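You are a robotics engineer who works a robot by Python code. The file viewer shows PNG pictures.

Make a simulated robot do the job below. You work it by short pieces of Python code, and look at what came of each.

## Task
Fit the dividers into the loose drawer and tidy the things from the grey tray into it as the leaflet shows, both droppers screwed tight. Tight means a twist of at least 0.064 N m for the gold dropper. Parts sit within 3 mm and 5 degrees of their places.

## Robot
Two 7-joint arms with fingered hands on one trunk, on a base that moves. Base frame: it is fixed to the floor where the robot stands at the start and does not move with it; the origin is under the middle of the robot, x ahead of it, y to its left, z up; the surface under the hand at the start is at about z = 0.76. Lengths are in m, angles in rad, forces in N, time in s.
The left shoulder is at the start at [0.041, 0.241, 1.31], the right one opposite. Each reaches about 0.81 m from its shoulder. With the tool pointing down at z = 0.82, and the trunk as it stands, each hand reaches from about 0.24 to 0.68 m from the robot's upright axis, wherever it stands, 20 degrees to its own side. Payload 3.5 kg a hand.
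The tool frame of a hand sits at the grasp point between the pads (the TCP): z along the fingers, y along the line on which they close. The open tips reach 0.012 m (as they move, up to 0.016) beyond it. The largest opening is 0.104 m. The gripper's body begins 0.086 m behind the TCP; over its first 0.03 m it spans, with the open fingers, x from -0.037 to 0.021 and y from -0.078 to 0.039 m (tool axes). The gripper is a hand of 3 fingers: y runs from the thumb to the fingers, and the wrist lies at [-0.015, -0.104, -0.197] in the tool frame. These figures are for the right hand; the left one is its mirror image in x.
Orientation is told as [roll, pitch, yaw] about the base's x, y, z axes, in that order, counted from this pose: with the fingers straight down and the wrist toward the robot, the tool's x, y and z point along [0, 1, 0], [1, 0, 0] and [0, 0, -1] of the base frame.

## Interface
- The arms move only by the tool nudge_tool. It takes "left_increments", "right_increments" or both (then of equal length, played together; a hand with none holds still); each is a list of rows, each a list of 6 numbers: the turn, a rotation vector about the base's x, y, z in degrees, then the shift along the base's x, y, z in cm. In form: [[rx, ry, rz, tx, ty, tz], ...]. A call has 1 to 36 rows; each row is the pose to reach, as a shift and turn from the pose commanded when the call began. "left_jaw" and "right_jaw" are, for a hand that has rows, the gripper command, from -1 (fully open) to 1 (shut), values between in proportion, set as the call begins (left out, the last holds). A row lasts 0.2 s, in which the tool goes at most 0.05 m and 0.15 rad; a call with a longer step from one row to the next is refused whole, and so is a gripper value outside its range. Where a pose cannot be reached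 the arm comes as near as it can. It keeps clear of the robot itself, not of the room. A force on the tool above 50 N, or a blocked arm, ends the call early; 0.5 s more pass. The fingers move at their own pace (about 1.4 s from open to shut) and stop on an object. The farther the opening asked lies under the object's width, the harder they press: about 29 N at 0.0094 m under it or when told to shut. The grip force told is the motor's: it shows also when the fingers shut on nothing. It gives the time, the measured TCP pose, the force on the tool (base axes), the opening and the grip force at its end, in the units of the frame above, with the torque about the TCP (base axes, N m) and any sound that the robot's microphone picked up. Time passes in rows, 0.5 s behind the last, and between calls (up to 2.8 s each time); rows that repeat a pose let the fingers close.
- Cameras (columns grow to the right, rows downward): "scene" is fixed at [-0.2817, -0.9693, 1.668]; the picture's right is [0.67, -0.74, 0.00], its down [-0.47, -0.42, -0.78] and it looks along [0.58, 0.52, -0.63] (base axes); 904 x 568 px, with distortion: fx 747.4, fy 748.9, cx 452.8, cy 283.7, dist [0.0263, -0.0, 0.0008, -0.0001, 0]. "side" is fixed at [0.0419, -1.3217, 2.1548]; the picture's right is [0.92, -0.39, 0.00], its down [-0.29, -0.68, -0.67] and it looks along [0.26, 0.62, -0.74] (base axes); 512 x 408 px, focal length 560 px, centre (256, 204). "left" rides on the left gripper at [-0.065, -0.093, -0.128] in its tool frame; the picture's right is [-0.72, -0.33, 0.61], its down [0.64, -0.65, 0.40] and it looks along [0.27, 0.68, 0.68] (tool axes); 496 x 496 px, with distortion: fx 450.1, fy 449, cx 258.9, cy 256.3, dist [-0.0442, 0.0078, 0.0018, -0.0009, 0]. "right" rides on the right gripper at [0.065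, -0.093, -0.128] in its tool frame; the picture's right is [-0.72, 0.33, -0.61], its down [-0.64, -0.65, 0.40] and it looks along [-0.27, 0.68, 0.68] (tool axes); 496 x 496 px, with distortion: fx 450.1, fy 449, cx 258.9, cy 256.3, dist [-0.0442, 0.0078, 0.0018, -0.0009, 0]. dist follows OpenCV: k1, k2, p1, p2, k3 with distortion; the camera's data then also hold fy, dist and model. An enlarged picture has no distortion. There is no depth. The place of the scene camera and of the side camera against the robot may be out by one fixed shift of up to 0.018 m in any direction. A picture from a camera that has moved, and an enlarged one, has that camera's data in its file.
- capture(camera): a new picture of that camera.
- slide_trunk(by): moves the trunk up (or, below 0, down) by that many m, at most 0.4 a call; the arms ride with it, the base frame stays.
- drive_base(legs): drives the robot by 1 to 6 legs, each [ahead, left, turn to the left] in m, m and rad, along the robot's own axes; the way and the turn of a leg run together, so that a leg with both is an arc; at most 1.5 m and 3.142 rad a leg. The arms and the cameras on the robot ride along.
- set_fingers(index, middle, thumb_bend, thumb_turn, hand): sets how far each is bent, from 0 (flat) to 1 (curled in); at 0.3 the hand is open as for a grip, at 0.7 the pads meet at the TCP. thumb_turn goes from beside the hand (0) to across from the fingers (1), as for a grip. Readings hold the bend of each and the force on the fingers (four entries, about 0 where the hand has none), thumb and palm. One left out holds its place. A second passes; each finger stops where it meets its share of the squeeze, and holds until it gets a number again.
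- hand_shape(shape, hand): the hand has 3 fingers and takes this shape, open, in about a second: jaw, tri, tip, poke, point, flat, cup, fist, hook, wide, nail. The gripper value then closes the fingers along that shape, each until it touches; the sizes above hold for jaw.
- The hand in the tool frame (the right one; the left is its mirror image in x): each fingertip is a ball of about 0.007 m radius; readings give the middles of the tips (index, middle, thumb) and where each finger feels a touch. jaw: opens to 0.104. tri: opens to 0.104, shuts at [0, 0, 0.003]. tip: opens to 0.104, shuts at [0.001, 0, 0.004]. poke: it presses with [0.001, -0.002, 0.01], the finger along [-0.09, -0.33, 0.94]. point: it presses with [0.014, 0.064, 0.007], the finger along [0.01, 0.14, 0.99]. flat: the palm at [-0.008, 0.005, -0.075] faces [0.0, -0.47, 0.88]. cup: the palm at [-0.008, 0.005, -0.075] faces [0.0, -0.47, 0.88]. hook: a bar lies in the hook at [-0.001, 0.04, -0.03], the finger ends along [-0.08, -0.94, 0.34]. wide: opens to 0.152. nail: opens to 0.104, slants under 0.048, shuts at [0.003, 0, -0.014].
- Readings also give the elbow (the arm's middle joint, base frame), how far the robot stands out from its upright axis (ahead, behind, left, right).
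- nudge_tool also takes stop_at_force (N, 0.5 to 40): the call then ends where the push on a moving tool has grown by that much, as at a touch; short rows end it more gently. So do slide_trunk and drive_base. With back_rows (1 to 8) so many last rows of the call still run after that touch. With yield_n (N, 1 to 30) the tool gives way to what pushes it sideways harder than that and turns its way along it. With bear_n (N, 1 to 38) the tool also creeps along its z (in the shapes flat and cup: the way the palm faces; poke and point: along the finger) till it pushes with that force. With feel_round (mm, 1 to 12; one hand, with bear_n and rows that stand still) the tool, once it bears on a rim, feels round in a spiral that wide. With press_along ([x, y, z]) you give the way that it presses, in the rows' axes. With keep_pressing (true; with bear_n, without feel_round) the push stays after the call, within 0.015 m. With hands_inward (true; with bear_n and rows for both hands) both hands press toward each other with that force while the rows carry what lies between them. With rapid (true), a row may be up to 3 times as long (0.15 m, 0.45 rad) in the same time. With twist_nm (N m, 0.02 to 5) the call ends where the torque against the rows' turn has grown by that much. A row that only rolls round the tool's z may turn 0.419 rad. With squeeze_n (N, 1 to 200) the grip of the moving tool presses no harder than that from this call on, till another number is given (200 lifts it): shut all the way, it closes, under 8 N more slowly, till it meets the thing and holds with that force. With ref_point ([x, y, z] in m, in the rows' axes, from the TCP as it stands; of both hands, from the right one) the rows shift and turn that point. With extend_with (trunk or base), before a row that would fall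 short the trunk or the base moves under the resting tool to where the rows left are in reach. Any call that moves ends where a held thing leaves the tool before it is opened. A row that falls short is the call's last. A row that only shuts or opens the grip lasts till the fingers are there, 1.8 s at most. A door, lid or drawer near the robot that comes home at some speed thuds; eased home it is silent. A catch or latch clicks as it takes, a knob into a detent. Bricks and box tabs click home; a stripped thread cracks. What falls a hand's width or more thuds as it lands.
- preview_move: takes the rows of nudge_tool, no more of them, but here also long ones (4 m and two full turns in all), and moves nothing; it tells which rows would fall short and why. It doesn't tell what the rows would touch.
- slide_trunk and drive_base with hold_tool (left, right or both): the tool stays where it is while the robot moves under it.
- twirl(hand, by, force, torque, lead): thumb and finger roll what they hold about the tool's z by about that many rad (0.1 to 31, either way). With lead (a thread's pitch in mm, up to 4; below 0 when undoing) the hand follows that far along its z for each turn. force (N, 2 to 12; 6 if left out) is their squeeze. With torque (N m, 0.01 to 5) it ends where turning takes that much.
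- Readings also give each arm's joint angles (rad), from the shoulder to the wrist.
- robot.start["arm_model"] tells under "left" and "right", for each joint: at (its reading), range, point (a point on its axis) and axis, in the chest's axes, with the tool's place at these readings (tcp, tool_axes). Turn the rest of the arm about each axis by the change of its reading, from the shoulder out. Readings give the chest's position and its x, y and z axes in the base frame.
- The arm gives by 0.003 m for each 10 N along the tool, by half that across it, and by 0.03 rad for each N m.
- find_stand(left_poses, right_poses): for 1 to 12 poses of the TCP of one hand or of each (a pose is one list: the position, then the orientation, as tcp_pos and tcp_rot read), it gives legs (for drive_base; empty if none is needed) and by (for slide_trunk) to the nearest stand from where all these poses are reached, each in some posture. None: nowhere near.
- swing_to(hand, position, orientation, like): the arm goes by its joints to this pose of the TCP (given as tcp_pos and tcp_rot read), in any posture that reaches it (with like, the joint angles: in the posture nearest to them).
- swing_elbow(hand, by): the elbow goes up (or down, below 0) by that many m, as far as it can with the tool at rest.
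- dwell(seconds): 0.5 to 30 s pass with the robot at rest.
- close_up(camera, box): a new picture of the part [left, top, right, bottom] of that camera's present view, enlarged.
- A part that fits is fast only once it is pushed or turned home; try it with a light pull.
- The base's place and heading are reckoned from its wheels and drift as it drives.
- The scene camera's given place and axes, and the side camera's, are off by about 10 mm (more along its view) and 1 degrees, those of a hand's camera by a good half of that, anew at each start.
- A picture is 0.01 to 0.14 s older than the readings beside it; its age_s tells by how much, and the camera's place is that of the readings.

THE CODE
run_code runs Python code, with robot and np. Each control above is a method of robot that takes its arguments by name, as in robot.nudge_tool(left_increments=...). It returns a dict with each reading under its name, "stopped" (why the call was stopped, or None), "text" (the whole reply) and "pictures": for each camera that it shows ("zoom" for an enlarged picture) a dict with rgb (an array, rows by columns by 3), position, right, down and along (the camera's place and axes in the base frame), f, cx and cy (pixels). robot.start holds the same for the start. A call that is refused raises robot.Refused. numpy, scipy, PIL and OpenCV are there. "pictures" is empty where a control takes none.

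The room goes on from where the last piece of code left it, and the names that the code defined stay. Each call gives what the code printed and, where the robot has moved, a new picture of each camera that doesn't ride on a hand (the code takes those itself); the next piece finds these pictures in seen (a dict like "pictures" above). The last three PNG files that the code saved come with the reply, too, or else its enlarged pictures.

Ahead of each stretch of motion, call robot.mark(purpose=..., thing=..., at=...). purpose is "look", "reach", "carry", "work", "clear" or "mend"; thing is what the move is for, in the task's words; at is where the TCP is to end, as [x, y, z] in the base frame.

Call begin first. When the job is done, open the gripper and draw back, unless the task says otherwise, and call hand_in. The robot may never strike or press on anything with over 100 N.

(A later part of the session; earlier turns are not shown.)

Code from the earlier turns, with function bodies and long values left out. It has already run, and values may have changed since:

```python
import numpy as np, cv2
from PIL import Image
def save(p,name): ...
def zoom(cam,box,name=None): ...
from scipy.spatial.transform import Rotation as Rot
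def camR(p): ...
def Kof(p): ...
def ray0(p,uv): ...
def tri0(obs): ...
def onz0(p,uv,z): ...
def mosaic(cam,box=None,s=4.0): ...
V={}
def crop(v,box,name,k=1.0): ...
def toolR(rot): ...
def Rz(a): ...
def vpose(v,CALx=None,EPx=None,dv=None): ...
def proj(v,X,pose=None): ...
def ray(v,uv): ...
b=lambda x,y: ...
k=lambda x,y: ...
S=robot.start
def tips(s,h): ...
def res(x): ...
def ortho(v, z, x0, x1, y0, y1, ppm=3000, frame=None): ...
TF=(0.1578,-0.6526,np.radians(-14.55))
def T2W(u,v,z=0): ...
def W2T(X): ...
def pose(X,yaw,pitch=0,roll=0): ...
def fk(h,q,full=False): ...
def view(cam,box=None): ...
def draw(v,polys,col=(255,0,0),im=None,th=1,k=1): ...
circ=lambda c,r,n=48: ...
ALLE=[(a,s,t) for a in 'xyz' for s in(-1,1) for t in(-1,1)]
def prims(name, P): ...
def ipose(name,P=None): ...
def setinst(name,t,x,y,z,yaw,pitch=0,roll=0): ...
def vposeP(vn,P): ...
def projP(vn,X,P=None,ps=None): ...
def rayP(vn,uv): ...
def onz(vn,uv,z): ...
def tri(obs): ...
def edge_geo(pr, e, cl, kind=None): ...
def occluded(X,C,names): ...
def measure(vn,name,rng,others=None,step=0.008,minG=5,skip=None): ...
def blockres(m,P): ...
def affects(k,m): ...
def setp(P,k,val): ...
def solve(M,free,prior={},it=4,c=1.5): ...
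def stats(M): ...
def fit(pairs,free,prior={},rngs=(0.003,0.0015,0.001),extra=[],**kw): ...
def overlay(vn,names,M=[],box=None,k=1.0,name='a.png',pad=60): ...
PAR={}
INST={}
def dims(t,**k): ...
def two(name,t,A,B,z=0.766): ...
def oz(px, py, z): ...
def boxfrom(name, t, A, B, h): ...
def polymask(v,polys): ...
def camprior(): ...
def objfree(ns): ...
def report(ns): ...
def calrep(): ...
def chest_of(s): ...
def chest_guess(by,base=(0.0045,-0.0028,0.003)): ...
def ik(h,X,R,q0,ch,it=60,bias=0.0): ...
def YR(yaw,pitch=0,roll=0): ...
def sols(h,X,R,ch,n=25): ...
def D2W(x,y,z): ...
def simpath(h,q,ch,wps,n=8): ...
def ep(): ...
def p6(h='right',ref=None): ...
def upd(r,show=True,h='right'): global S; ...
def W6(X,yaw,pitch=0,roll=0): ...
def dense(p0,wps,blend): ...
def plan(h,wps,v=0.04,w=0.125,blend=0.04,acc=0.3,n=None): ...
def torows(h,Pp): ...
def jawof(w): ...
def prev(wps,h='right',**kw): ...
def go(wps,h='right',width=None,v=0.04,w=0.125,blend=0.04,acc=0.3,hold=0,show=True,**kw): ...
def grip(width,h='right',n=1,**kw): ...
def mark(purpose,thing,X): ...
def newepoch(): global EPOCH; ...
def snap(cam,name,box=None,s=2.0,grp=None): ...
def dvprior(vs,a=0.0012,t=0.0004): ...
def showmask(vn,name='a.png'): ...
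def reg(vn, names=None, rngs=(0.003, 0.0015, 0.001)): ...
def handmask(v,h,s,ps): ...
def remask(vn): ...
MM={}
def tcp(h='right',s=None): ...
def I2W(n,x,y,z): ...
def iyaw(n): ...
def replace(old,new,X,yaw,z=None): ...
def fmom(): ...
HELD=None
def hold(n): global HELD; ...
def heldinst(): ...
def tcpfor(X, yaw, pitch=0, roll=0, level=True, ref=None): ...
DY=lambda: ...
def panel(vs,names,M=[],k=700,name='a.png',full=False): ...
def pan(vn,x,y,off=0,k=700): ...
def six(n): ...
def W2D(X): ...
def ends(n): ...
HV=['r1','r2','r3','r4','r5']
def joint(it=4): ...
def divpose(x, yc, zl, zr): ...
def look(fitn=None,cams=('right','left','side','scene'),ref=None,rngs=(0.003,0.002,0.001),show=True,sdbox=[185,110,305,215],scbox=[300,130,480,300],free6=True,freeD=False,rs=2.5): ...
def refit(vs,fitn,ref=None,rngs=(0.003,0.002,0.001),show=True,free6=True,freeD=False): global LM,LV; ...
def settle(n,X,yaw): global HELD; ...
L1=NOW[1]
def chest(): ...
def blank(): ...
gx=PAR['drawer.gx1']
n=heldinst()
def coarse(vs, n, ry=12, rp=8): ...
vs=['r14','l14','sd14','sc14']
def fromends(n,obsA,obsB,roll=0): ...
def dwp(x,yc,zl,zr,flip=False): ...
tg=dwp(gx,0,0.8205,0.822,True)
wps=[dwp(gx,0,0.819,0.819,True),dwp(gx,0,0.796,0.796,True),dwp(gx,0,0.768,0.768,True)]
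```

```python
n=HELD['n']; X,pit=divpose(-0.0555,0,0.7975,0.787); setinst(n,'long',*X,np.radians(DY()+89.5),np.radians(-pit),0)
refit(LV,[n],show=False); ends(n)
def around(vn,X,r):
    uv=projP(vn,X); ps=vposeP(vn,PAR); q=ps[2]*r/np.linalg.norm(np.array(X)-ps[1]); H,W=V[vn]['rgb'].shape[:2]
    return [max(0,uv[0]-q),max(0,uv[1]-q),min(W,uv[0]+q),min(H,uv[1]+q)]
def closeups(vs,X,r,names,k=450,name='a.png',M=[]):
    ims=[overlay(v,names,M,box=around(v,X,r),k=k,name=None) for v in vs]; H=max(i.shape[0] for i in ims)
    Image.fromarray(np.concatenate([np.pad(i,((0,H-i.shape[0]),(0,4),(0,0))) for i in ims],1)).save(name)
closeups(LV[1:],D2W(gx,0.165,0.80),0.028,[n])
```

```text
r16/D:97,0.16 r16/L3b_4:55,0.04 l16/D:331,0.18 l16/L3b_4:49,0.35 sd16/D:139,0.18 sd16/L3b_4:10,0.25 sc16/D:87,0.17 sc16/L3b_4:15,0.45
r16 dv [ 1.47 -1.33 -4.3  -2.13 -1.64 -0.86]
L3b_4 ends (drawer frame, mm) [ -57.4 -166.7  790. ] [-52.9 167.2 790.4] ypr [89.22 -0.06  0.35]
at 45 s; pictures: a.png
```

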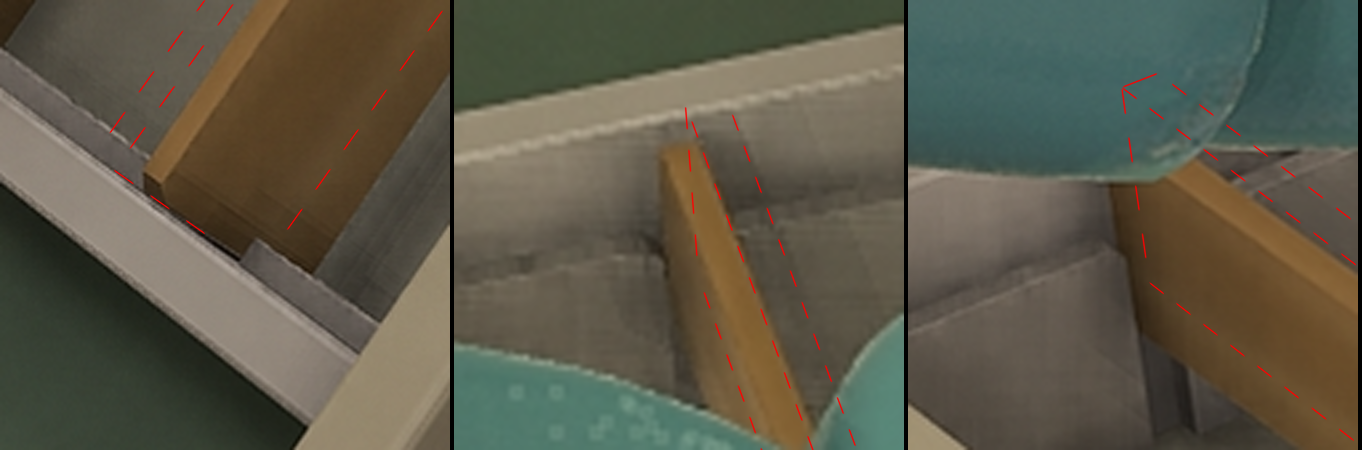

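```python
X,pit=divpose(gx,0,0.783,0.791); setinst(n,'long',*X,np.radians(DY()+90),np.radians(-pit),0)
refit(LV,[n],show=False,rngs=(0.002,0.001)); ends(n)
wps=[dwp(gx,0,0.779,0.780,True),dwp(gx,0,0.768,0.768,True)]; print(wps[0],p6())
mark('carry','long divider',wps[-1]); go(wps,v=0.004,w=0.01,blend=0.001,stop_at_force=8)
n=heldinst(); X,pit=divpose(gx,0,0.77,0.77); setinst(n,'long',*X,np.radians(DY()+90),0,0)
look(fitn=[n],scbox=[260,150,440,300]); ends(n)
```

```text
r16/D:97,0.14 r16/L3b_4:58,0.04 l16/D:328,0.17 l16/L3b_4:121,0.04 sd16/D:139,0.18 sd16/L3b_4:9,0.06 sc16/D:87,0.17 sc16/L3b_4:27,0.05
r16 dv [ 1.35 -1.18 -4.81 -2.08 -1.68 -0.86]
L3b_4 ends (drawer frame, mm) [ -57.  -167.2  790.5] [-56.5 166.7 785.9] ypr [89.92  0.78  0.09]
[  0.4833  -0.0133   0.8041 178.9909  -3.9196  -3.0896] [  0.4836  -0.0133   0.8134 178.868   -4.0588  -2.485 ]
t=46.8 right [ 0.4853 -0.0118  0.7942] [179.42  -3.95  -3.44] w=0.0 gf 29.1 F [-2.2, 0.0, 3.4] M [0.0, 0.07, -0.04] elb [0.4152, -0.1985, 1.0647] stop: None
  | right_touch: [[0.0061, 0.0041, 0.0036], [-0.0114, 0.0023, 0.0026], [-0.0011, -0.0024, 0.0025]] | right joints allow a turn about the tool's z of: [3.84, -1.047]
r17/D:93,0.11 r17/L3b_5:52,0.04 l17/D:323,0.17 l17/L3b_5:70,0.02 sd17/D:144,0.17 sd17/L3b_5:7,0.06 sc17/D:85,0.16 sc17/L3b_5:24,0.06
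r17 dv [ 0.44 -1.17 -3.03 -2.72 -1.65 -1.56]
L3b_5 ends (drawer frame, mm) [ -56.9 -165.8  769.9] [-56.  168.2 769.1] ypr [89.85  0.13  0.09]
at 47 s; pictures: scene, side, a.png
```

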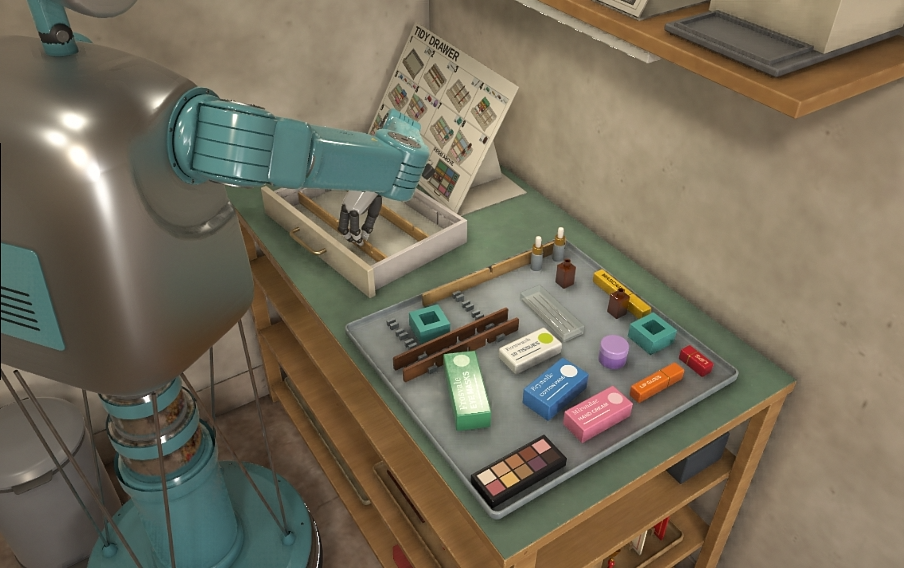

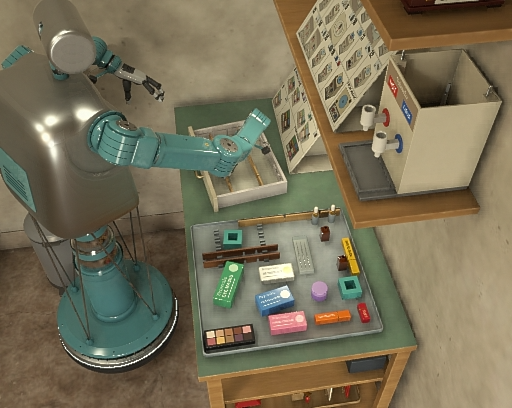

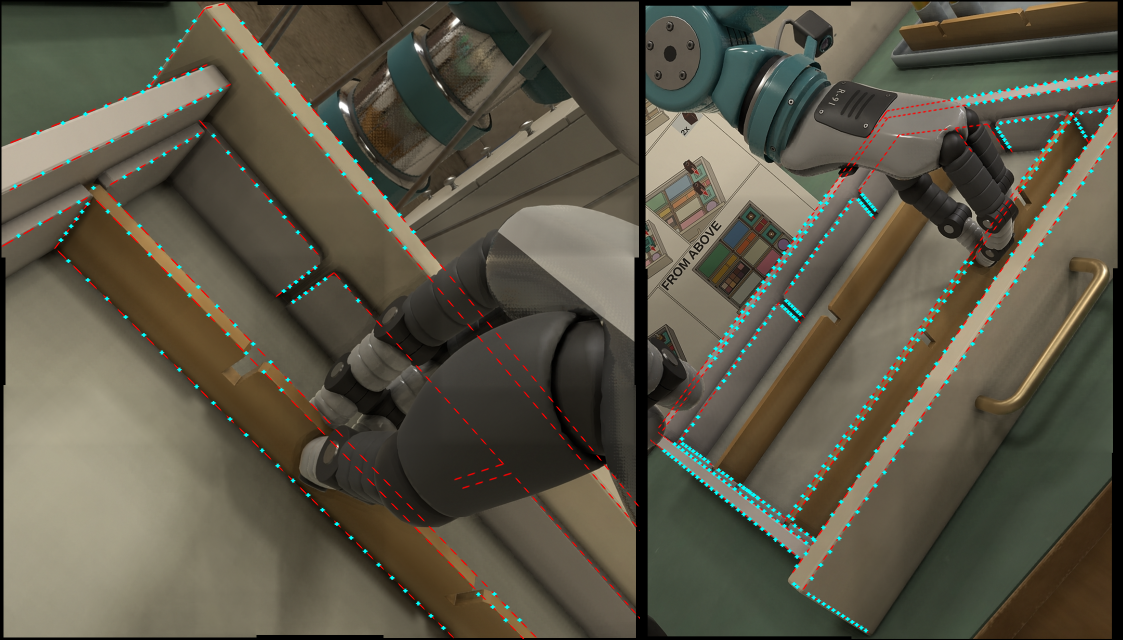

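```python
L3=HELD['n']; settle(L3,D2W(-0.0566,0,0.7696),DY()+89.9); MM['17']=[m for m in LM if m and m['name']=='D']; HV.append('r17')
p=p6(); mark('clear','long divider',p[:3]+[0,0,0.07]); grip(0.016)
g=I2W('L2',0.003,0,0.0276-0.0075+0.004); gy=iyaw('L2')+90+6
mark('reach','long divider',g)
go([W6([p[0],p[1],0.87],p[3]),W6([g[0],g[1],0.87],gy),W6(g+[0,0,0.03],gy)],v=[0.025,0.04,0.02],blend=0.035)
look(fitn=['L2'],cams=('right','side'),ref=['D','stA'],sdbox=[190,180,350,270],free6=False,show=False); report(['L2']); blank()
g=I2W('L2',0.003,0,0.0276-0.0075+0.004)
go([W6(g+[0,0,0.016],gy),W6(g,gy)],v=[0.01,0.005],blend=0.003,stop_at_force=3); print(g)
if not S['stopped']: grip(0.002); fmom(); hold('L2')
```

```text
t=49.0 right [ 0.4852 -0.0113  0.7945] [179.6   -3.84  -3.44] w=15.2 gf 0.1 F [0.2, 0.2, 0.6] M [0.02, -0.01, 0.02] elb [0.4152, -0.1985, 1.0647] stop: None
  | left_mean force: [-0.09, -0.05, 0.29] | right_mean force: [-0.04, 0.16, 0.41] | right joints allow a turn about the tool's z of: [3.84, -1.047]
t=53.4 right [ 0.61   -0.2666  0.8185] [80.82  0.06  0.23] w=15.5 gf 0.1 F [-0.1, 0.4, -0.5] M [0.01, -0.02, 0.02] elb [0.3473, -0.4036, 1.1086] stop: None
  | right joints allow a turn about the tool's z of: [0.698, -0.698]
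r18/D:192,0.12 r18/stA:9,0.05 r18/L2:58,0.04 sd18/stA:16,0.06 sd18/L2:32,0.15
r18 dv [-0.83  0.4   0.25 -0.03 -0.74 -1.02]
L2 [ 0.6065 -0.2653  0.7669] yaw -14.93 table [0.337  0.4876]
t=55.0 right [ 0.6102 -0.2642  0.7929] [80.82  0.06  0.11] w=15.5 gf 0.0 F [0.0, -0.7, -0.2] M [0.01, 0.03, -0.01] elb [0.354, -0.3929, 1.0961] stop: None
  | right joints allow a turn about the tool's z of: [0.524, -0.524]
[ 0.6094 -0.2661  0.791 ]
t=56.2 right [ 0.6109 -0.2647  0.7923] [80.82  0.06  0.11] w=2.1 gf 28.9 F [0.1, 0.4, 1.0] M [0.06, 0.0, -0.01] elb [0.3543, -0.3929, 1.0927] stop: None
  | left_mean force: [0.16, 0.03, 0.01] | right_mean force: [0.01, 0.19, 0.19] | right_touch: [[0.0055, 0.0034, 0.0038], [-0.0098, 0.0018, 0.0032], [0.0006, -0.0034, 0.0024]] | right joints allow a turn about the tool's z of: [0.524, -0.524]
fingers [17.5, 8.8, 0.1, 0.0, 26.1, 0.0] touch [[0.0055, 0.0034, 0.0038], [-0.0098, 0.0018, 0.0032], [0.0006, -0.0034, 0.0024]] tips [[0.0058, 0.0064, 0.0041], [-0.01, 0.0047, 0.0028], [0.0002, -0.007, 0.002]] moment 0.005650000000000023
at 56 s; pictures: scene, side, a.png
```

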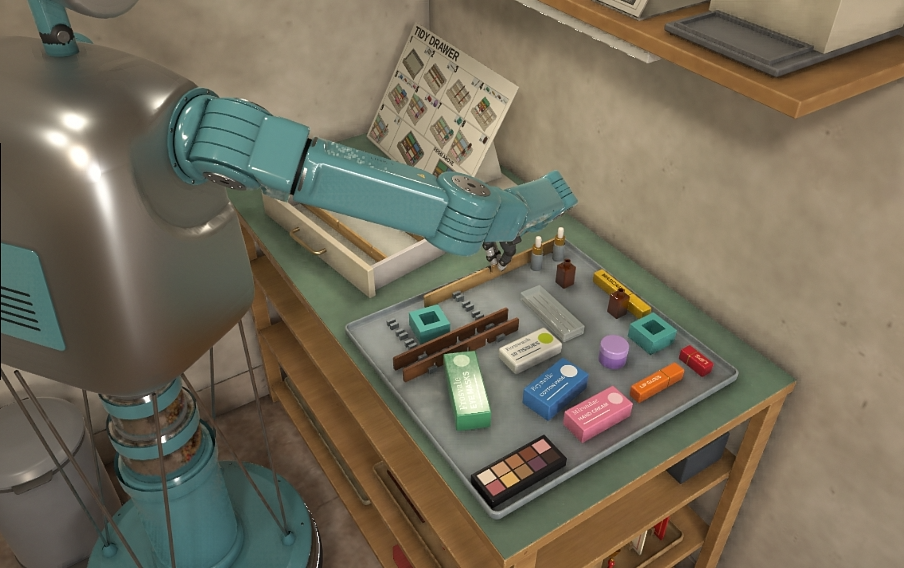

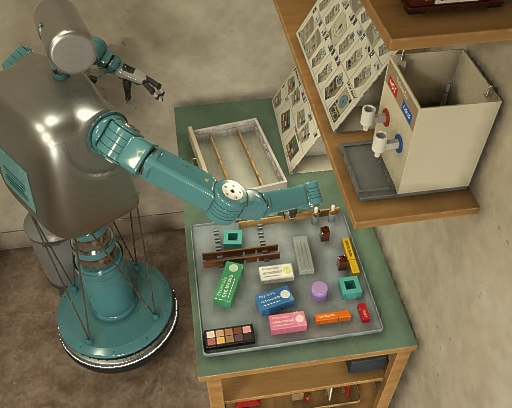

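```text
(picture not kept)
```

```python
def preroll(a):
    R,t=ipose(HELD['n']); X,Rt=tcp(); Q=Rot.from_rotvec(R[:,0]*np.radians(a)).as_matrix(); c=X+Rt@[0,0,0.003]; HELD['R']=Rt.T@Q@R; HELD['t']=Rt.T@(c+Q@(t-c)-X)
preroll(-5); look(cams=('right',),ref=['D','stA'],show=False); ends(HELD['n']); print(p6()[3]-90-iyaw(HELD['n']))
p=p6(); gx=PAR['drawer.gx2']; tg=dwp(gx,0,0.826,0.826); print(tg)
lv=Rz(TF[2])@[0,0.008,0]
wps=[W6(p[:3]+lv*0.5+[0,0,0.03],p[3]+0.5),W6([p[0]+lv[0],p[1]+lv[1],0.885],p[3]+1),np.r_[tg[:2],0.885,tg[3:]],tg]
mark('carry','long divider',tg); go(wps,v=[0.015,0.03,0.04,0.015],blend=[0.01,0.025,0.025]); fmom()
look(scbox=[280,150,460,300],rngs=(0.004,0.002,0.001)); ends(HELD['n'])
```

```text
r19/D:170,0.12 r19/stA:9,0.04 r19/L2_1:54,0.06
r19 dv [-0.65  1.08  0.34  0.03  1.13 -1.58]
L2_1 ends (drawer frame, mm) [ -75.4 -285.5  769.6] [ 256.7 -321.   767.2] ypr [-6.11  0.4  -5.04]
3.021035130953333
[ 0.5597  0.0393  0.8486 -3.0383 -4.909  -0.4992]
t=60.6 right [0.559  0.0379 0.8507] [-2.6  -5.21 -0.63] w=0.0 gf 29.4 F [-0.6, -1.1, -0.9] M [0.01, 0.02, -0.02] elb [0.3829, -0.2414, 1.0233] stop: None
  | right_touch: [[0.006, 0.0015, 0.0028], [-0.0134, 0.0006, 0.0026], [0.0011, -0.003, 0.0032]] | right joints allow a turn about the tool's z of: [0.698, -3.316]
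fingers [17.7, 8.6, 0.0, 0.0, 26.1, 0.0] touch [[0.006, 0.0015, 0.0028], [-0.0134, 0.0006, 0.0026], [0.0011, -0.003, 0.0032]] tips [[0.0053, 0.0062, 0.004], [-0.013, 0.006, 0.0037], [0.0002, -0.007, 0.002]] moment 0.03774999999999999
r20/D:95,0.19 r20/L2_2:57,0.03 l20/D:324,0.17 l20/L2_2:128,0.07 sd20/D:145,0.16 sd20/L2_2:38,0.26 sc20/D:63,0.15
r20 dv [ 1.24  0.1  -0.02  0.25 -0.7   0.47]
L2_2 ends (drawer frame, mm) [  5.3 166.3 825.3] [  13.7 -167.5  824.2] ypr [-88.56   0.19  -1.54]
at 61 s; pictures: scene, side, a.png
```

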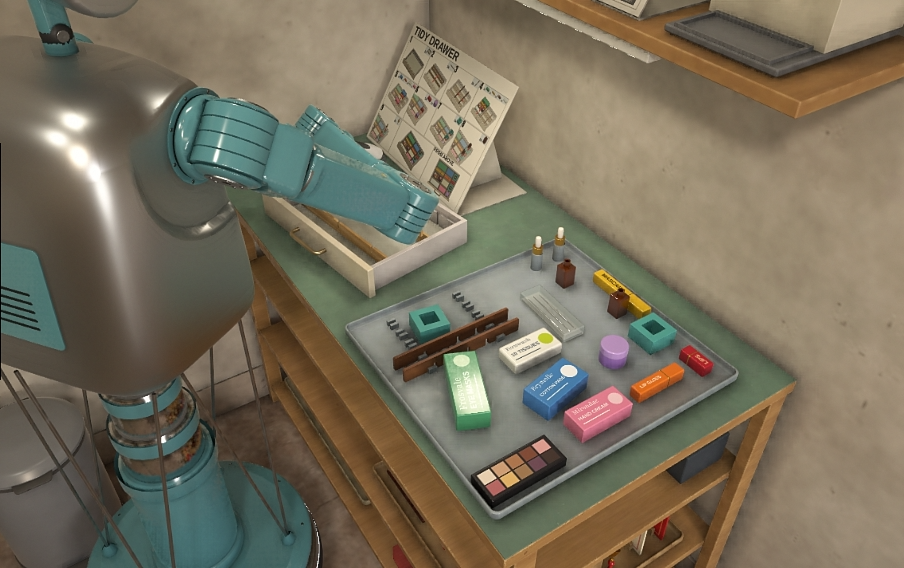

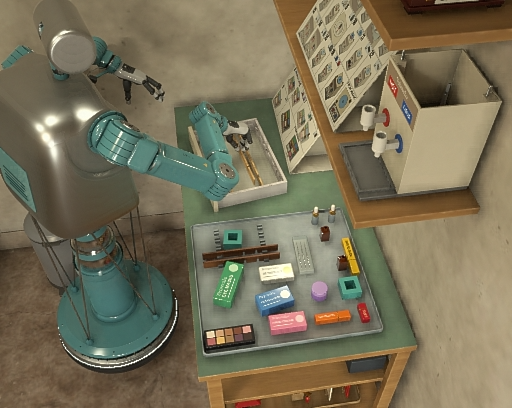

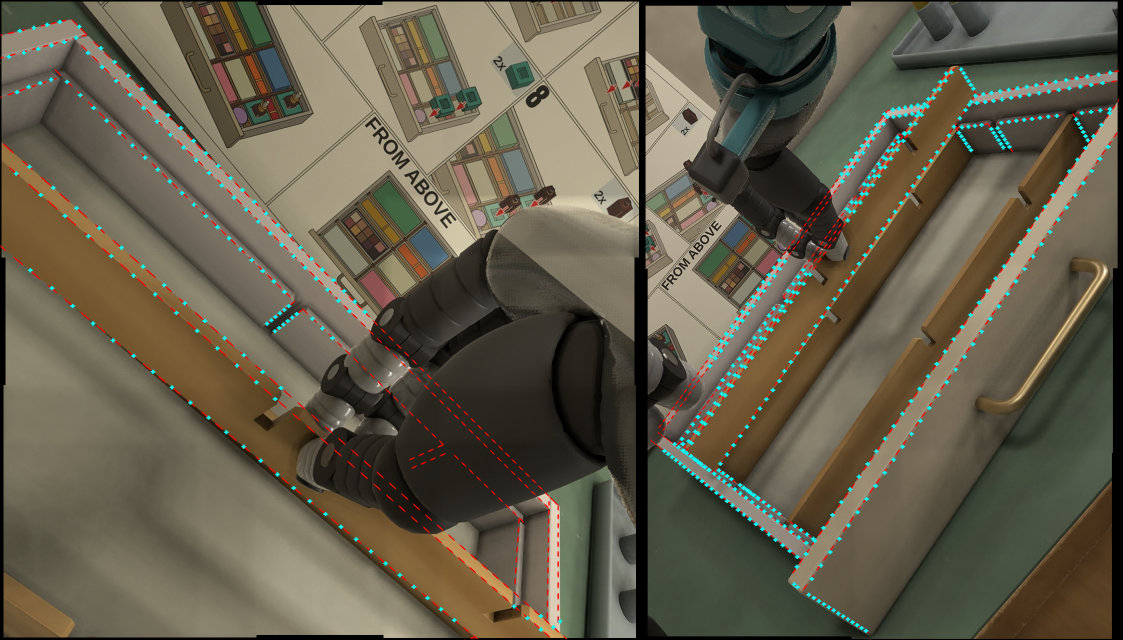

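```python
_prims0=prims
def prims(name,P):
    o=_prims0(name,P); t=INST[name]
    if t in('long','short'):
        W,H=P[t+'.W']/2,P[t+'.H']; sw=P['slot.w']/2; ze=[e for e in ALLE if e[0]=='z']
        if t=='long':
            sg=1 if name.startswith('L3') else -1
            for k in('gy1','gy2'): x=sg*P['drawer.'+k]; o.append(('hole',(x-sw,-W,H/2),(x+sw,W,H-0.002),0,ze))
        else:
            for k in('gx1','gx2','gx3'): x=P['drawer.'+k]; o.append(('hole',(x-sw,-W,0.002),(x+sw,W,H/2),0,ze))
    return o
PAR['slot.w']=0.0059
n=HELD['n']; refit(LV,[n],show=False,rngs=(0.0015,0.001)); ends(n); closeups(LV[:2],I2W(n,-0.0155,0,0.02),0.02,[n],M=LM,k=400)
wps=[dwp(gx,0,0.8195,0.8195),dwp(gx,0,0.804,0.804)]
mark('carry','long divider',dwp(gx,0,0.77,0.77)); go(wps,v=[0.003,0.005],w=0.012,blend=0.001,stop_at_force=6)
look(scbox=[280,150,460,300],show=False); ends(HELD['n'])
```

```text
r20/D:95,0.22 r20/L2_2:64,0.03 l20/D:325,0.17 l20/L2_2:136,0.07 sd20/D:145,0.16 sd20/L2_2:42,0.17 sc20/D:63,0.15
r20 dv [ 1.92 -0.02  0.03  0.77 -0.69  0.05]
L2_2 ends (drawer frame, mm) [  5.7 165.9 825.2] [  13.8 -168.   824.2] ypr [-88.62   0.18  -1.37]
t=62.3 right [0.5577 0.0399 0.8302] [-3.81 -6.36 -0.92] w=0.0 gf 28.8 F [-0.6, -0.8, -0.9] M [0.03, 0.02, 0.01] elb [0.3757, -0.2356, 1.0132] stop: None
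  | right_touch: [[0.0065, 0.0017, 0.0035], [-0.0135, 0.0008, 0.003], [0.0003, -0.0028, 0.0024]] | right joints allow a turn about the tool's z of: [2.094, -3.142]
r21/D:87,0.16 r21/L2_3:63,0.05 l21/D:312,0.16 l21/L2_3:136,0.08 sd21/D:149,0.15 sd21/L2_3:35,0.13 sc21/D:64,0.12
r21 dv [ 0.03  0.06 -0.47  1.79 -0.41 -0.38]
L2_3 ends (drawer frame, mm) [  9.6 167.3 803.4] [  10.1 -166.7  805. ] ypr [-89.93  -0.28  -0.07]
at 62 s; pictures: scene, side, a.png
```

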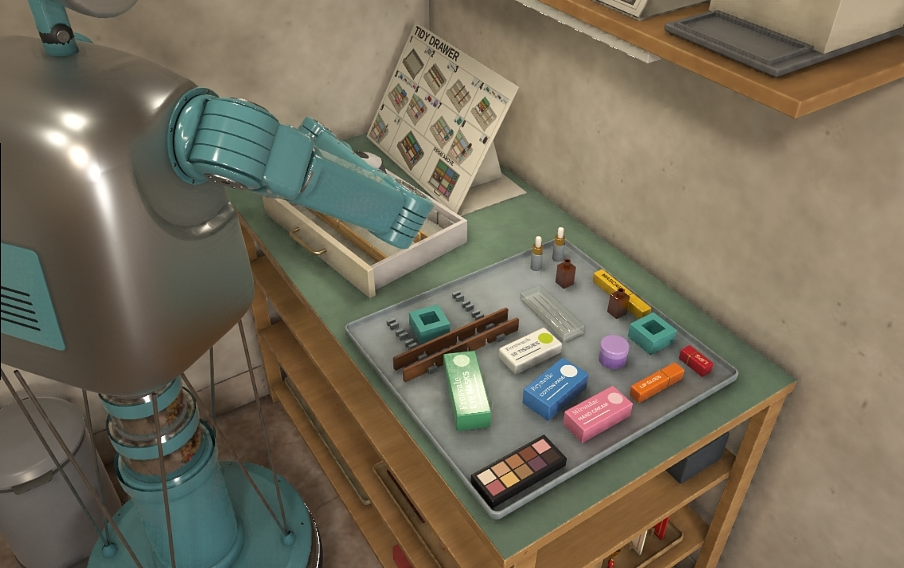

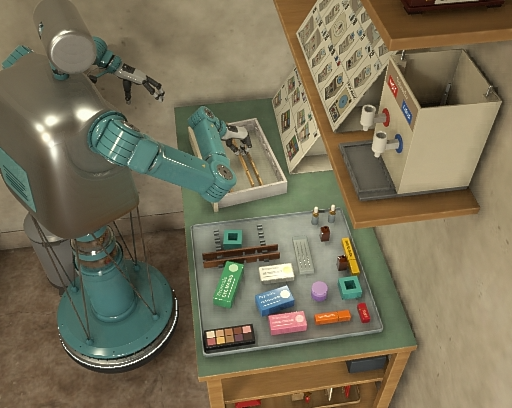

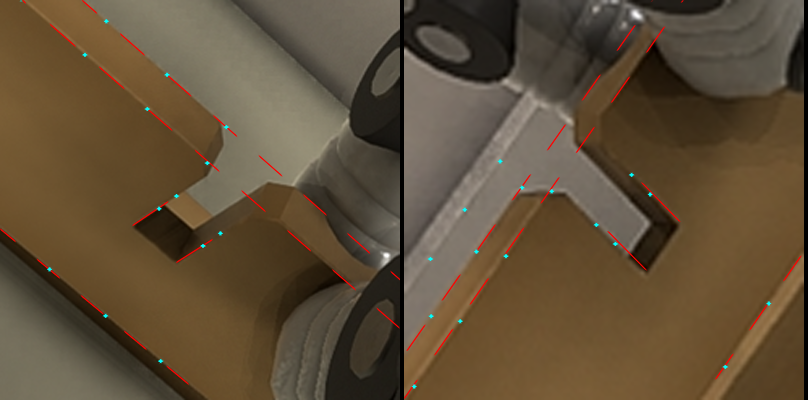

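```python
tg=dwp(gx,0,0.7675,0.7675); mark('carry','long divider',tg); go([tg],v=0.005,w=0.012,stop_at_force=8)
n=heldinst(); setinst(n,'long',*D2W(gx,0,0.77),np.radians(DY()-90),0,0)
look(fitn=[n],scbox=[280,150,460,300],show=False); ends(n); blank()
ok=max(abs(I2W(n,s*0.167,0,0)[2]-0.7697) for s in(-1,1))<0.0012; print(ok)
if ok:
    L2=n; settle(n,D2W(gx,0,0.7696),DY()-90)
    p=p6(); mark('clear','long divider',p[:3]+[0,0,0.07]); grip(0.014)
    g=I2W('S1',0.072,0,0.0276-0.0068+0.004); gy=iyaw('S1')+90+4; mark('reach','short divider',g)
    go([W6([p[0],p[1],0.87],p[3]),W6([g[0],g[1],0.87],gy),W6(g+[0,0,0.03],gy)],v=[0.025,0.04,0.02],blend=0.035)
    look(fitn=['S1','S2','tealA1'],cams=('right','side'),ref=['D','tissue0'],sdbox=[190,200,320,290],free6=False); report(['S1','S2','tealA1'])
```

```text
t=64.2 right [0.5585 0.0391 0.7943] [-4.09 -6.7  -0.46] w=0.0 gf 28.5 F [-0.8, -0.5, 3.5] M [-0.01, 0.03, -0.06] elb [0.3702, -0.2358, 1.0043] stop: None
  | right_touch: [[0.007, 0.002, 0.0025], [-0.0108, 0.002, 0.0026], [0.0, -0.0032, 0.0031]] | right joints allow a turn about the tool's z of: [1.92, -1.396]
r22/D:65,0.18 r22/L2_4:60,0.03 l22/D:256,0.16 l22/L2_4:122,0.08 sd22/D:161,0.17 sd22/L2_4:25,0.10 sc22/D:71,0.09
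r22 dv [ 0.54 -1.47 -1.78  1.28 -0.4  -0.17]
L2_4 ends (drawer frame, mm) [  9.7 167.5 769.9] [  10.1 -166.5  769.8] ypr [-89.92   0.01  -0.31]
True
t=65.4 right [0.5576 0.0387 0.7916] [-3.92 -6.65 -0.57] w=14.5 gf 0.0 F [0.4, 0.2, 0.2] M [-0.02, -0.01, -0.03] elb [0.3702, -0.2366, 1.0059] stop: None
  | left_mean force: [0.04, -0.16, 0.11] | right_mean force: [-0.24, 0.05, 2.06] | right joints allow a turn about the tool's z of: [1.92, -1.396]
t=69.5 right [ 0.4795 -0.3464  0.8248] [79.39  0.06 -0.17] w=14.7 gf 0.2 F [-0.3, -0.1, -0.8] M [-0.01, -0.01, 0.0] elb [0.2694, -0.477, 1.2102] stop: None
  | right joints allow a turn about the tool's z of: [1.222, -2.269]
r23/D:222,0.20 r23/tissue0:3,0.01 r23/S1:60,0.03 r23/S2:54,0.07 r23/tealA1:74,0.10 sd23/tissue0:38,0.10 sd23/S1:63,0.06 sd23/S2:69,0.08 sd23/tealA1:25,0.13
r23 dv [-0.97  0.02 -0.45  0.06 -0.44 -0.58]
S1 [ 0.409  -0.3294  0.7669] yaw -14.40 table [0.162  0.3759]
S2 [ 0.4011 -0.3604  0.7669] yaw -14.41 table [0.162  0.3439]
tealA1 [ 0.4048 -0.2777  0.7671] yaw -24.33 table [0.1449 0.4249]
at 70 s; pictures: scene, side, a.png
```

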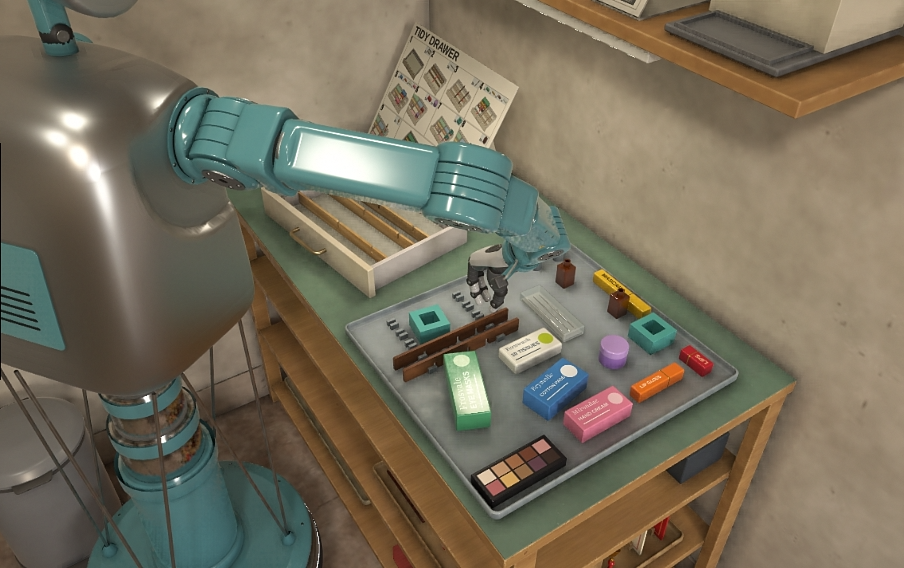

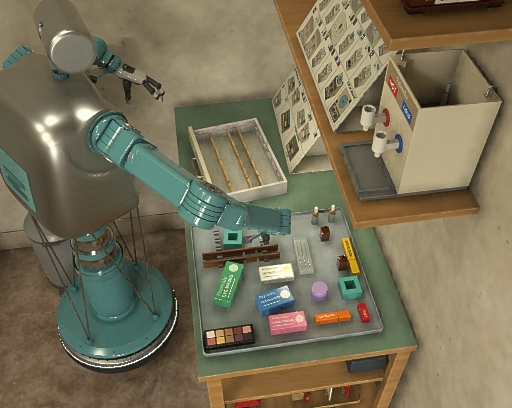

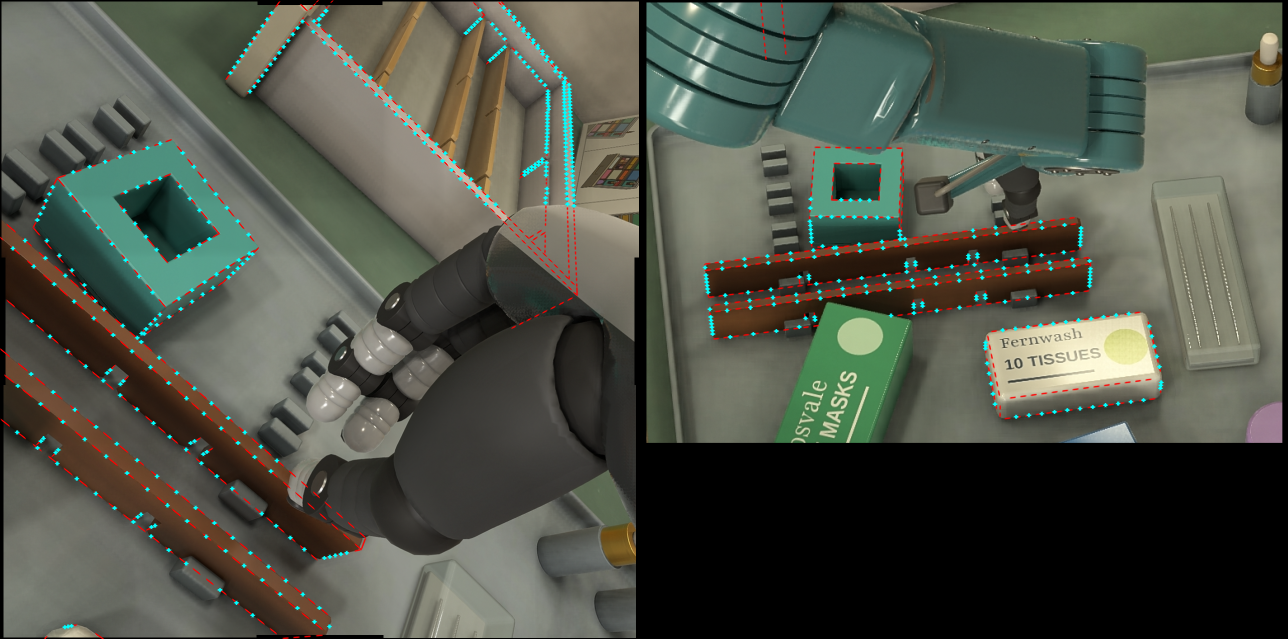

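```python
def swp(y,xc,zf,zb):
    L=PAR['short.L']; return tcpfor(D2W(xc,y,(zf+zb)/2),DY(),np.degrees(np.arcsin((zf-zb)/L)))
def pick_short(nm,gy_):
    g=I2W(nm,0.072,0,0.0276-0.0066+0.004); yy=iyaw(nm)+90+4
    mark('reach','short divider',g); go([W6(g+[0,0,0.016],yy),W6(g,yy)],v=[0.01,0.005],blend=0.003,stop_at_force=3); print(g)
    if S['stopped']: return
    grip(0.002); fmom(); hold(nm); preroll(-4)
    look(cams=('right',),ref=['D','tealA1'],show=False); ends(HELD['n']); print(p6()[3]-90-iyaw(HELD['n']))
    p=p6(); tg=swp(gy_,0,0.846,0.838); print(tg)
    wps=[W6(p[:3]+[0,0,0.025],p[3]),W6([p[0],p[1],0.885],p[3]),np.r_[tg[:2],0.885,tg[3:]],tg]
    mark('carry','short divider',tg); go(wps,v=[0.015,0.03,0.04,0.015],blend=[0.01,0.03,0.02]); fmom()
    look(scbox=[280,150,460,300],rngs=(0.004,0.002,0.001)); ends(HELD['n'])
pick_short('S1',PAR['drawer.gy1'])
```

```text
t=71.3 right [ 0.4778 -0.3466  0.7887] [79.27  0.06 -0.17] w=14.7 gf 0.1 F [0.4, 0.4, 1.0] M [0.01, -0.03, 0.03] elb [0.2809, -0.4704, 1.1879] stop: None
  | right joints allow a turn about the tool's z of: [1.047, -2.269]
[ 0.4788 -0.3473  0.7919]
t=72.6 right [ 0.478  -0.3461  0.7888] [79.27  0.06 -0.23] w=0.0 gf 29.1 F [1.1, 1.6, -0.4] M [0.04, -0.05, -0.02] elb [0.2809, -0.4704, 1.1879] stop: None
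  | left_mean force: [-0.03, -0.21, -0.07] | right_mean force: [0.29, 0.77, 0.51] | right_touch: [[0.0062, 0.0027, 0.0043], [-0.0119, 0.0014, 0.0027], [0.0003, -0.0032, 0.0032]] | right joints allow a turn about the tool's z of: [1.047, -2.269]
fingers [19.2, 9.5, 0.1, 0.0, 27.0, 0.0] touch [[0.0062, 0.0027, 0.0043], [-0.0119, 0.0014, 0.0027], [0.0003, -0.0032, 0.0032]] tips [[0.0065, 0.0057, 0.0052], [-0.0112, 0.0069, 0.003], [-0.0005, -0.0068, 0.003]] moment 0.002110000000000018
r24/D:192,0.18 r24/tealA1:66,0.11 r24/S1_1:49,0.01
r24 dv [ 0.06  1.36 -0.15  0.2  -0.63 -2.31]
S1_1 ends (drawer frame, mm) [-214.7 -369.8  768.7] [  16.7 -403.7  766.9] ypr [-8.34  0.45 -2.47]
3.6679840342487786
[ 0.6213  0.0523  0.8588 87.5177 -2.4953  1.1991]
t=76.8 right [0.6209 0.0525 0.8628] [87.75 -2.46  1.2 ] w=0.0 gf 28.7 F [-0.6, 0.5, 0.0] M [0.01, -0.01, 0.02] elb [0.4257, -0.2386, 1.0964] stop: None
  | right_touch: [[0.0068, 0.0024, 0.0041], [-0.0093, 0.0024, 0.0035], [-0.0005, -0.0029, 0.0026]] | right joints allow a turn about the tool's z of: [2.793, -0.349]
fingers [18.4, 10.0, 0.0, 0.0, 28.3, 0.1] touch [[0.0068, 0.0024, 0.0041], [-0.0093, 0.0024, 0.0035], [-0.0005, -0.0029, 0.0026]] tips [[0.0061, 0.0063, 0.004], [-0.0086, 0.0061, 0.0037], [-0.0005, -0.0068, 0.003]] moment -0.046269999999999985
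r25/D:142,0.21 r25/S1_2:20,0.21 l25/D:376,0.16 l25/S1_2:37,0.45 sd25/D:149,0.17 sc25/D:111,0.15 sc25/S1_2:5,0.16
r25 dv [ 1.1   2.31 -0.57 -0.06  1.88 -1.96]
S1_2 ends (drawer frame, mm) [-117.4   13.   848.3] [116.5  17.  843.6] ypr [0.98 1.15 1.95]
at 77 s; pictures: scene, side, a.png
```

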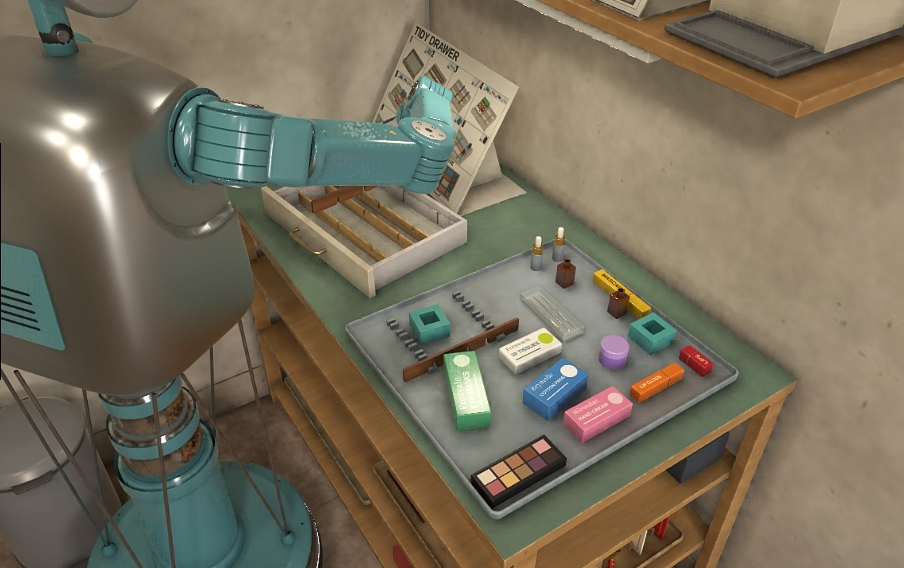

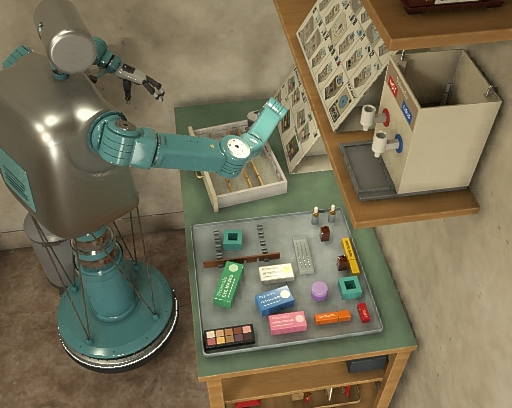

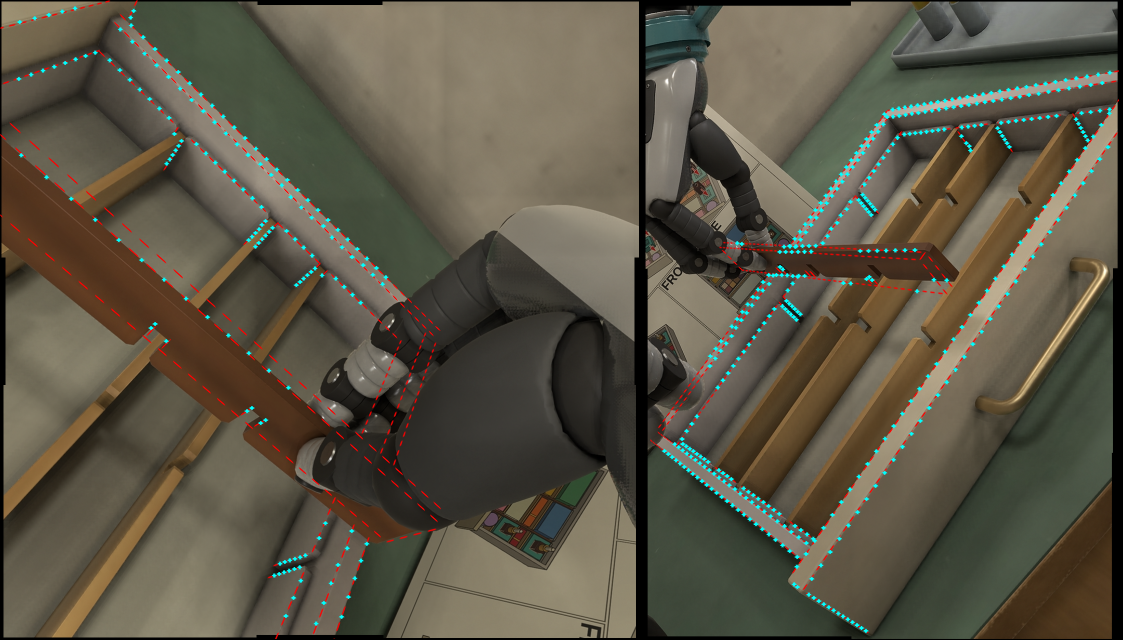

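```python
def colmask(im,kind):
    f=cv2.GaussianBlur(im,(0,0),1).astype(float)+1; R,G,B=f[...,0],f[...,1],f[...,2]
    if kind=='short': return (R/G>1.55)&(R/G<2.6)&(G/B>1.05)&(R<170)
def coarse2(vs,n,kind):
    D_={}
    for v in vs:
        m=colmask(V[v]['rgb'],kind)*2.-1; m[V[v]['mask']]=0; D_[v]=cv2.resize(m.astype(np.float32),None,fx=0.25,fy=0.25,interpolation=cv2.INTER_AREA)
    R,t=ipose(n); c=tcp()[0]+tcp()[1]@[0,0,0.003]; ty=INST[n]; L,W,H=[PAR[ty+'.'+a] for a in 'LWH']; C=np.array([[x,y,z] for x in(-L/2,L/2) for y in(-W/2,W/2) for z in(0,H)]); ps={v:vposeP(v,PAR) for v in vs}
    def ps_(a): Q=R@Rot.from_euler('xyz',np.radians(a)).as_matrix()@R.T; return Q@R,c+Q@(t-c)
    def sc(a):
        R2,t2=ps_(a); s=0
        for v in vs:
            m=np.zeros(D_[v].shape,np.uint8); cv2.fillConvexPoly(m,cv2.convexHull(np.int32(projP(v,C@R2.T+t2,ps=ps[v])*4)),1,8,4); s+=(m*D_[v]).sum()
        return s
    a=max(((0,p,y) for p in np.arange(-8,8.1,1) for y in np.arange(-10,10.1,1)),key=sc)
    a=max(((r,a[1]+p,a[2]+y) for r in(-6,-3,0,3,6) for p in np.arange(-1.5,1.6,0.5) for y in np.arange(-1.5,1.6,0.5)),key=sc)
    R2,t2=ps_(a); r,p,y=Rot.from_matrix(R2).as_euler('xyz'); setinst(n,ty,*t2,y,p,r); print('coarse',a)
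n=HELD['n']; setinst(n,'short',*(D2W(0,0.0155,0.842)+[0,0.002,0.002]),np.radians(DY()),np.radians(2),0)
coarse2(LV[:2]+LV[3:],n,'short'); refit(LV,[n],ref=['D',L1,L2]); ends(n)
```

```text
coarse (0, np.float64(-1.5), np.float64(4.0))
r25/D:142,0.21 r25/L1_3:78,0.20 r25/L2_4:48,0.14 r25/S1_2:52,0.06 l25/D:374,0.16 l25/L1_3:85,0.12 l25/L2_4:125,0.13 l25/S1_2:88,0.09 sd25/D:149,0.17 sd25/L1_3:16,0.14 sd25/L2_4:11,0.36 sc25/D:111,0.15 sc25/L1_3:32,0.10 sc25/L2_4:37,0.30 sc25/S1_2:14,0.12
r25 dv [-2.19  0.87 -1.9  -0.51  1.84 -1.13]
S1_2 ends (drawer frame, mm) [-118.6    4.8  849.1] [114.8  16.2 838.4] ypr [ 2.8   2.6  -2.44]
at 77 s; pictures: a.png
```

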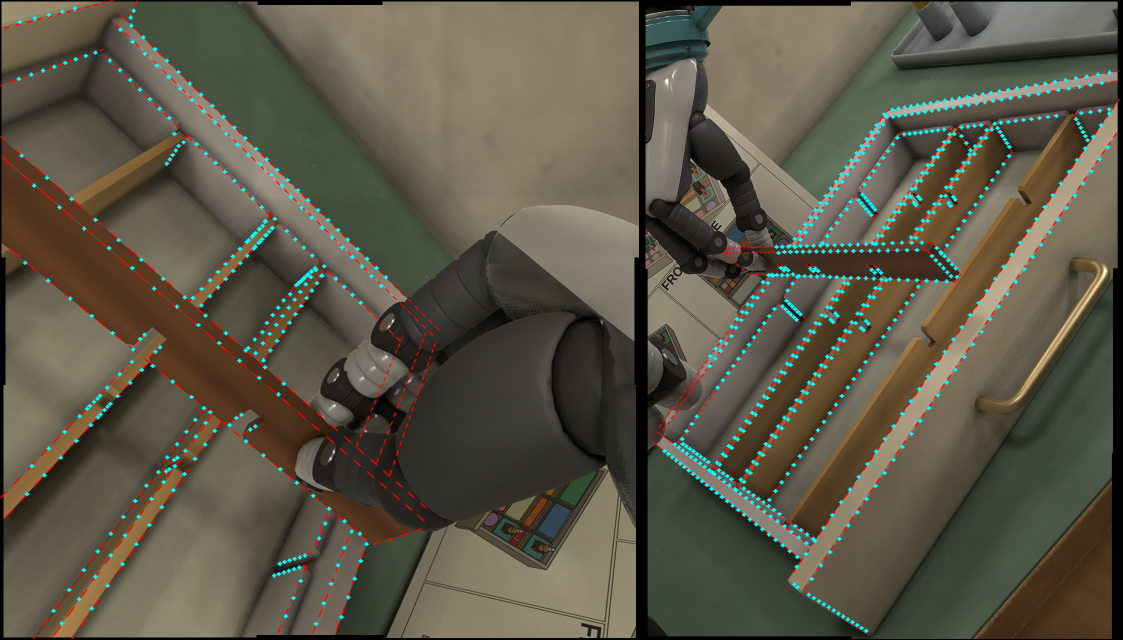

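```python
gy_=PAR['drawer.gy1']; tg=swp(gy_,0,0.8305,0.8295); mark('carry','short divider',swp(gy_,0,0.77,0.77)); go([tg],v=0.008,w=0.03)
look(ref=['D',L1,L2],scbox=[280,150,460,300],show=False); ends(HELD['n']); blank()
wps=[swp(gy_,0,0.828,0.828),swp(gy_,0,0.803,0.803)]; go(wps,v=[0.002,0.005],w=0.012,blend=0.001,stop_at_force=6)
look(ref=['D',L1,L2],scbox=[280,150,460,300]); ends(HELD['n'])
```

```text
t=78.1 right [0.6244 0.0511 0.8525] [85.17 -4.64 -1.03] w=0.0 gf 29.1 F [-0.4, -0.5, -0.4] M [0.0, -0.05, 0.02] elb [0.4209, -0.2523, 1.0885] stop: None
  | right_touch: [[0.0055, 0.0019, 0.0035], [-0.0095, 0.0012, 0.0026], [-0.0001, -0.0035, 0.0028]] | right joints allow a turn about the tool's z of: [2.967, -0.524]
r26/D:130,0.26 r26/L1_3:78,0.11 r26/L2_4:47,0.19 r26/S1_3:43,0.16 l26/D:375,0.17 l26/L1_3:85,0.11 l26/L2_4:126,0.13 l26/S1_3:56,0.32 sd26/D:163,0.19 sd26/L1_3:13,0.13 sd26/L2_4:7,0.24 sc26/D:102,0.14 sc26/L1_3:22,0.09 sc26/L2_4:32,0.31 sc26/S1_3:4,0.61
r26 dv [-4.4   0.79 -1.99  0.15  1.31  0.06]
S1_3 ends (drawer frame, mm) [-113.8   13.6  833.9] [120.1  13.5 833. ] ypr [-0.01  0.23  1.99]
t=80.4 right [0.6199 0.056  0.8229] [85.23 -2.98 -1.03] w=0.0 gf 29.1 F [-0.1, 0.3, -0.2] M [-0.03, 0.1, 0.04] elb [0.4202, -0.2404, 1.0751] stop: None
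  | right_touch: [[0.0066, 0.0018, 0.0043], [-0.0095, 0.0023, 0.004], [0.0011, -0.0032, 0.0031]] | right joints allow a turn about the tool's z of: [2.793, -0.524]
r27/D:100,0.27 r27/L1_3:79,0.14 r27/L2_4:75,0.40 r27/S1_4:17,0.44 l27/D:358,0.17 l27/L1_3:86,0.09 l27/L2_4:127,0.14 l27/S1_4:33,0.29 sd27/D:163,0.19 sd27/L1_3:16,0.17 sd27/L2_4:11,0.24 sc27/D:103,0.15 sc27/L1_3:22,0.10 sc27/L2_4:30,0.31 sc27/S1_4:6,0.25
r27 dv [-0.3   1.13 -1.72 -0.05  1.21  0.78]
S1_4 ends (drawer frame, mm) [-118.7   15.2  806.3] [115.3  18.1 805.1] ypr [ 0.72  0.3  -0.51]
at 80 s; pictures: scene, side, a.png
```

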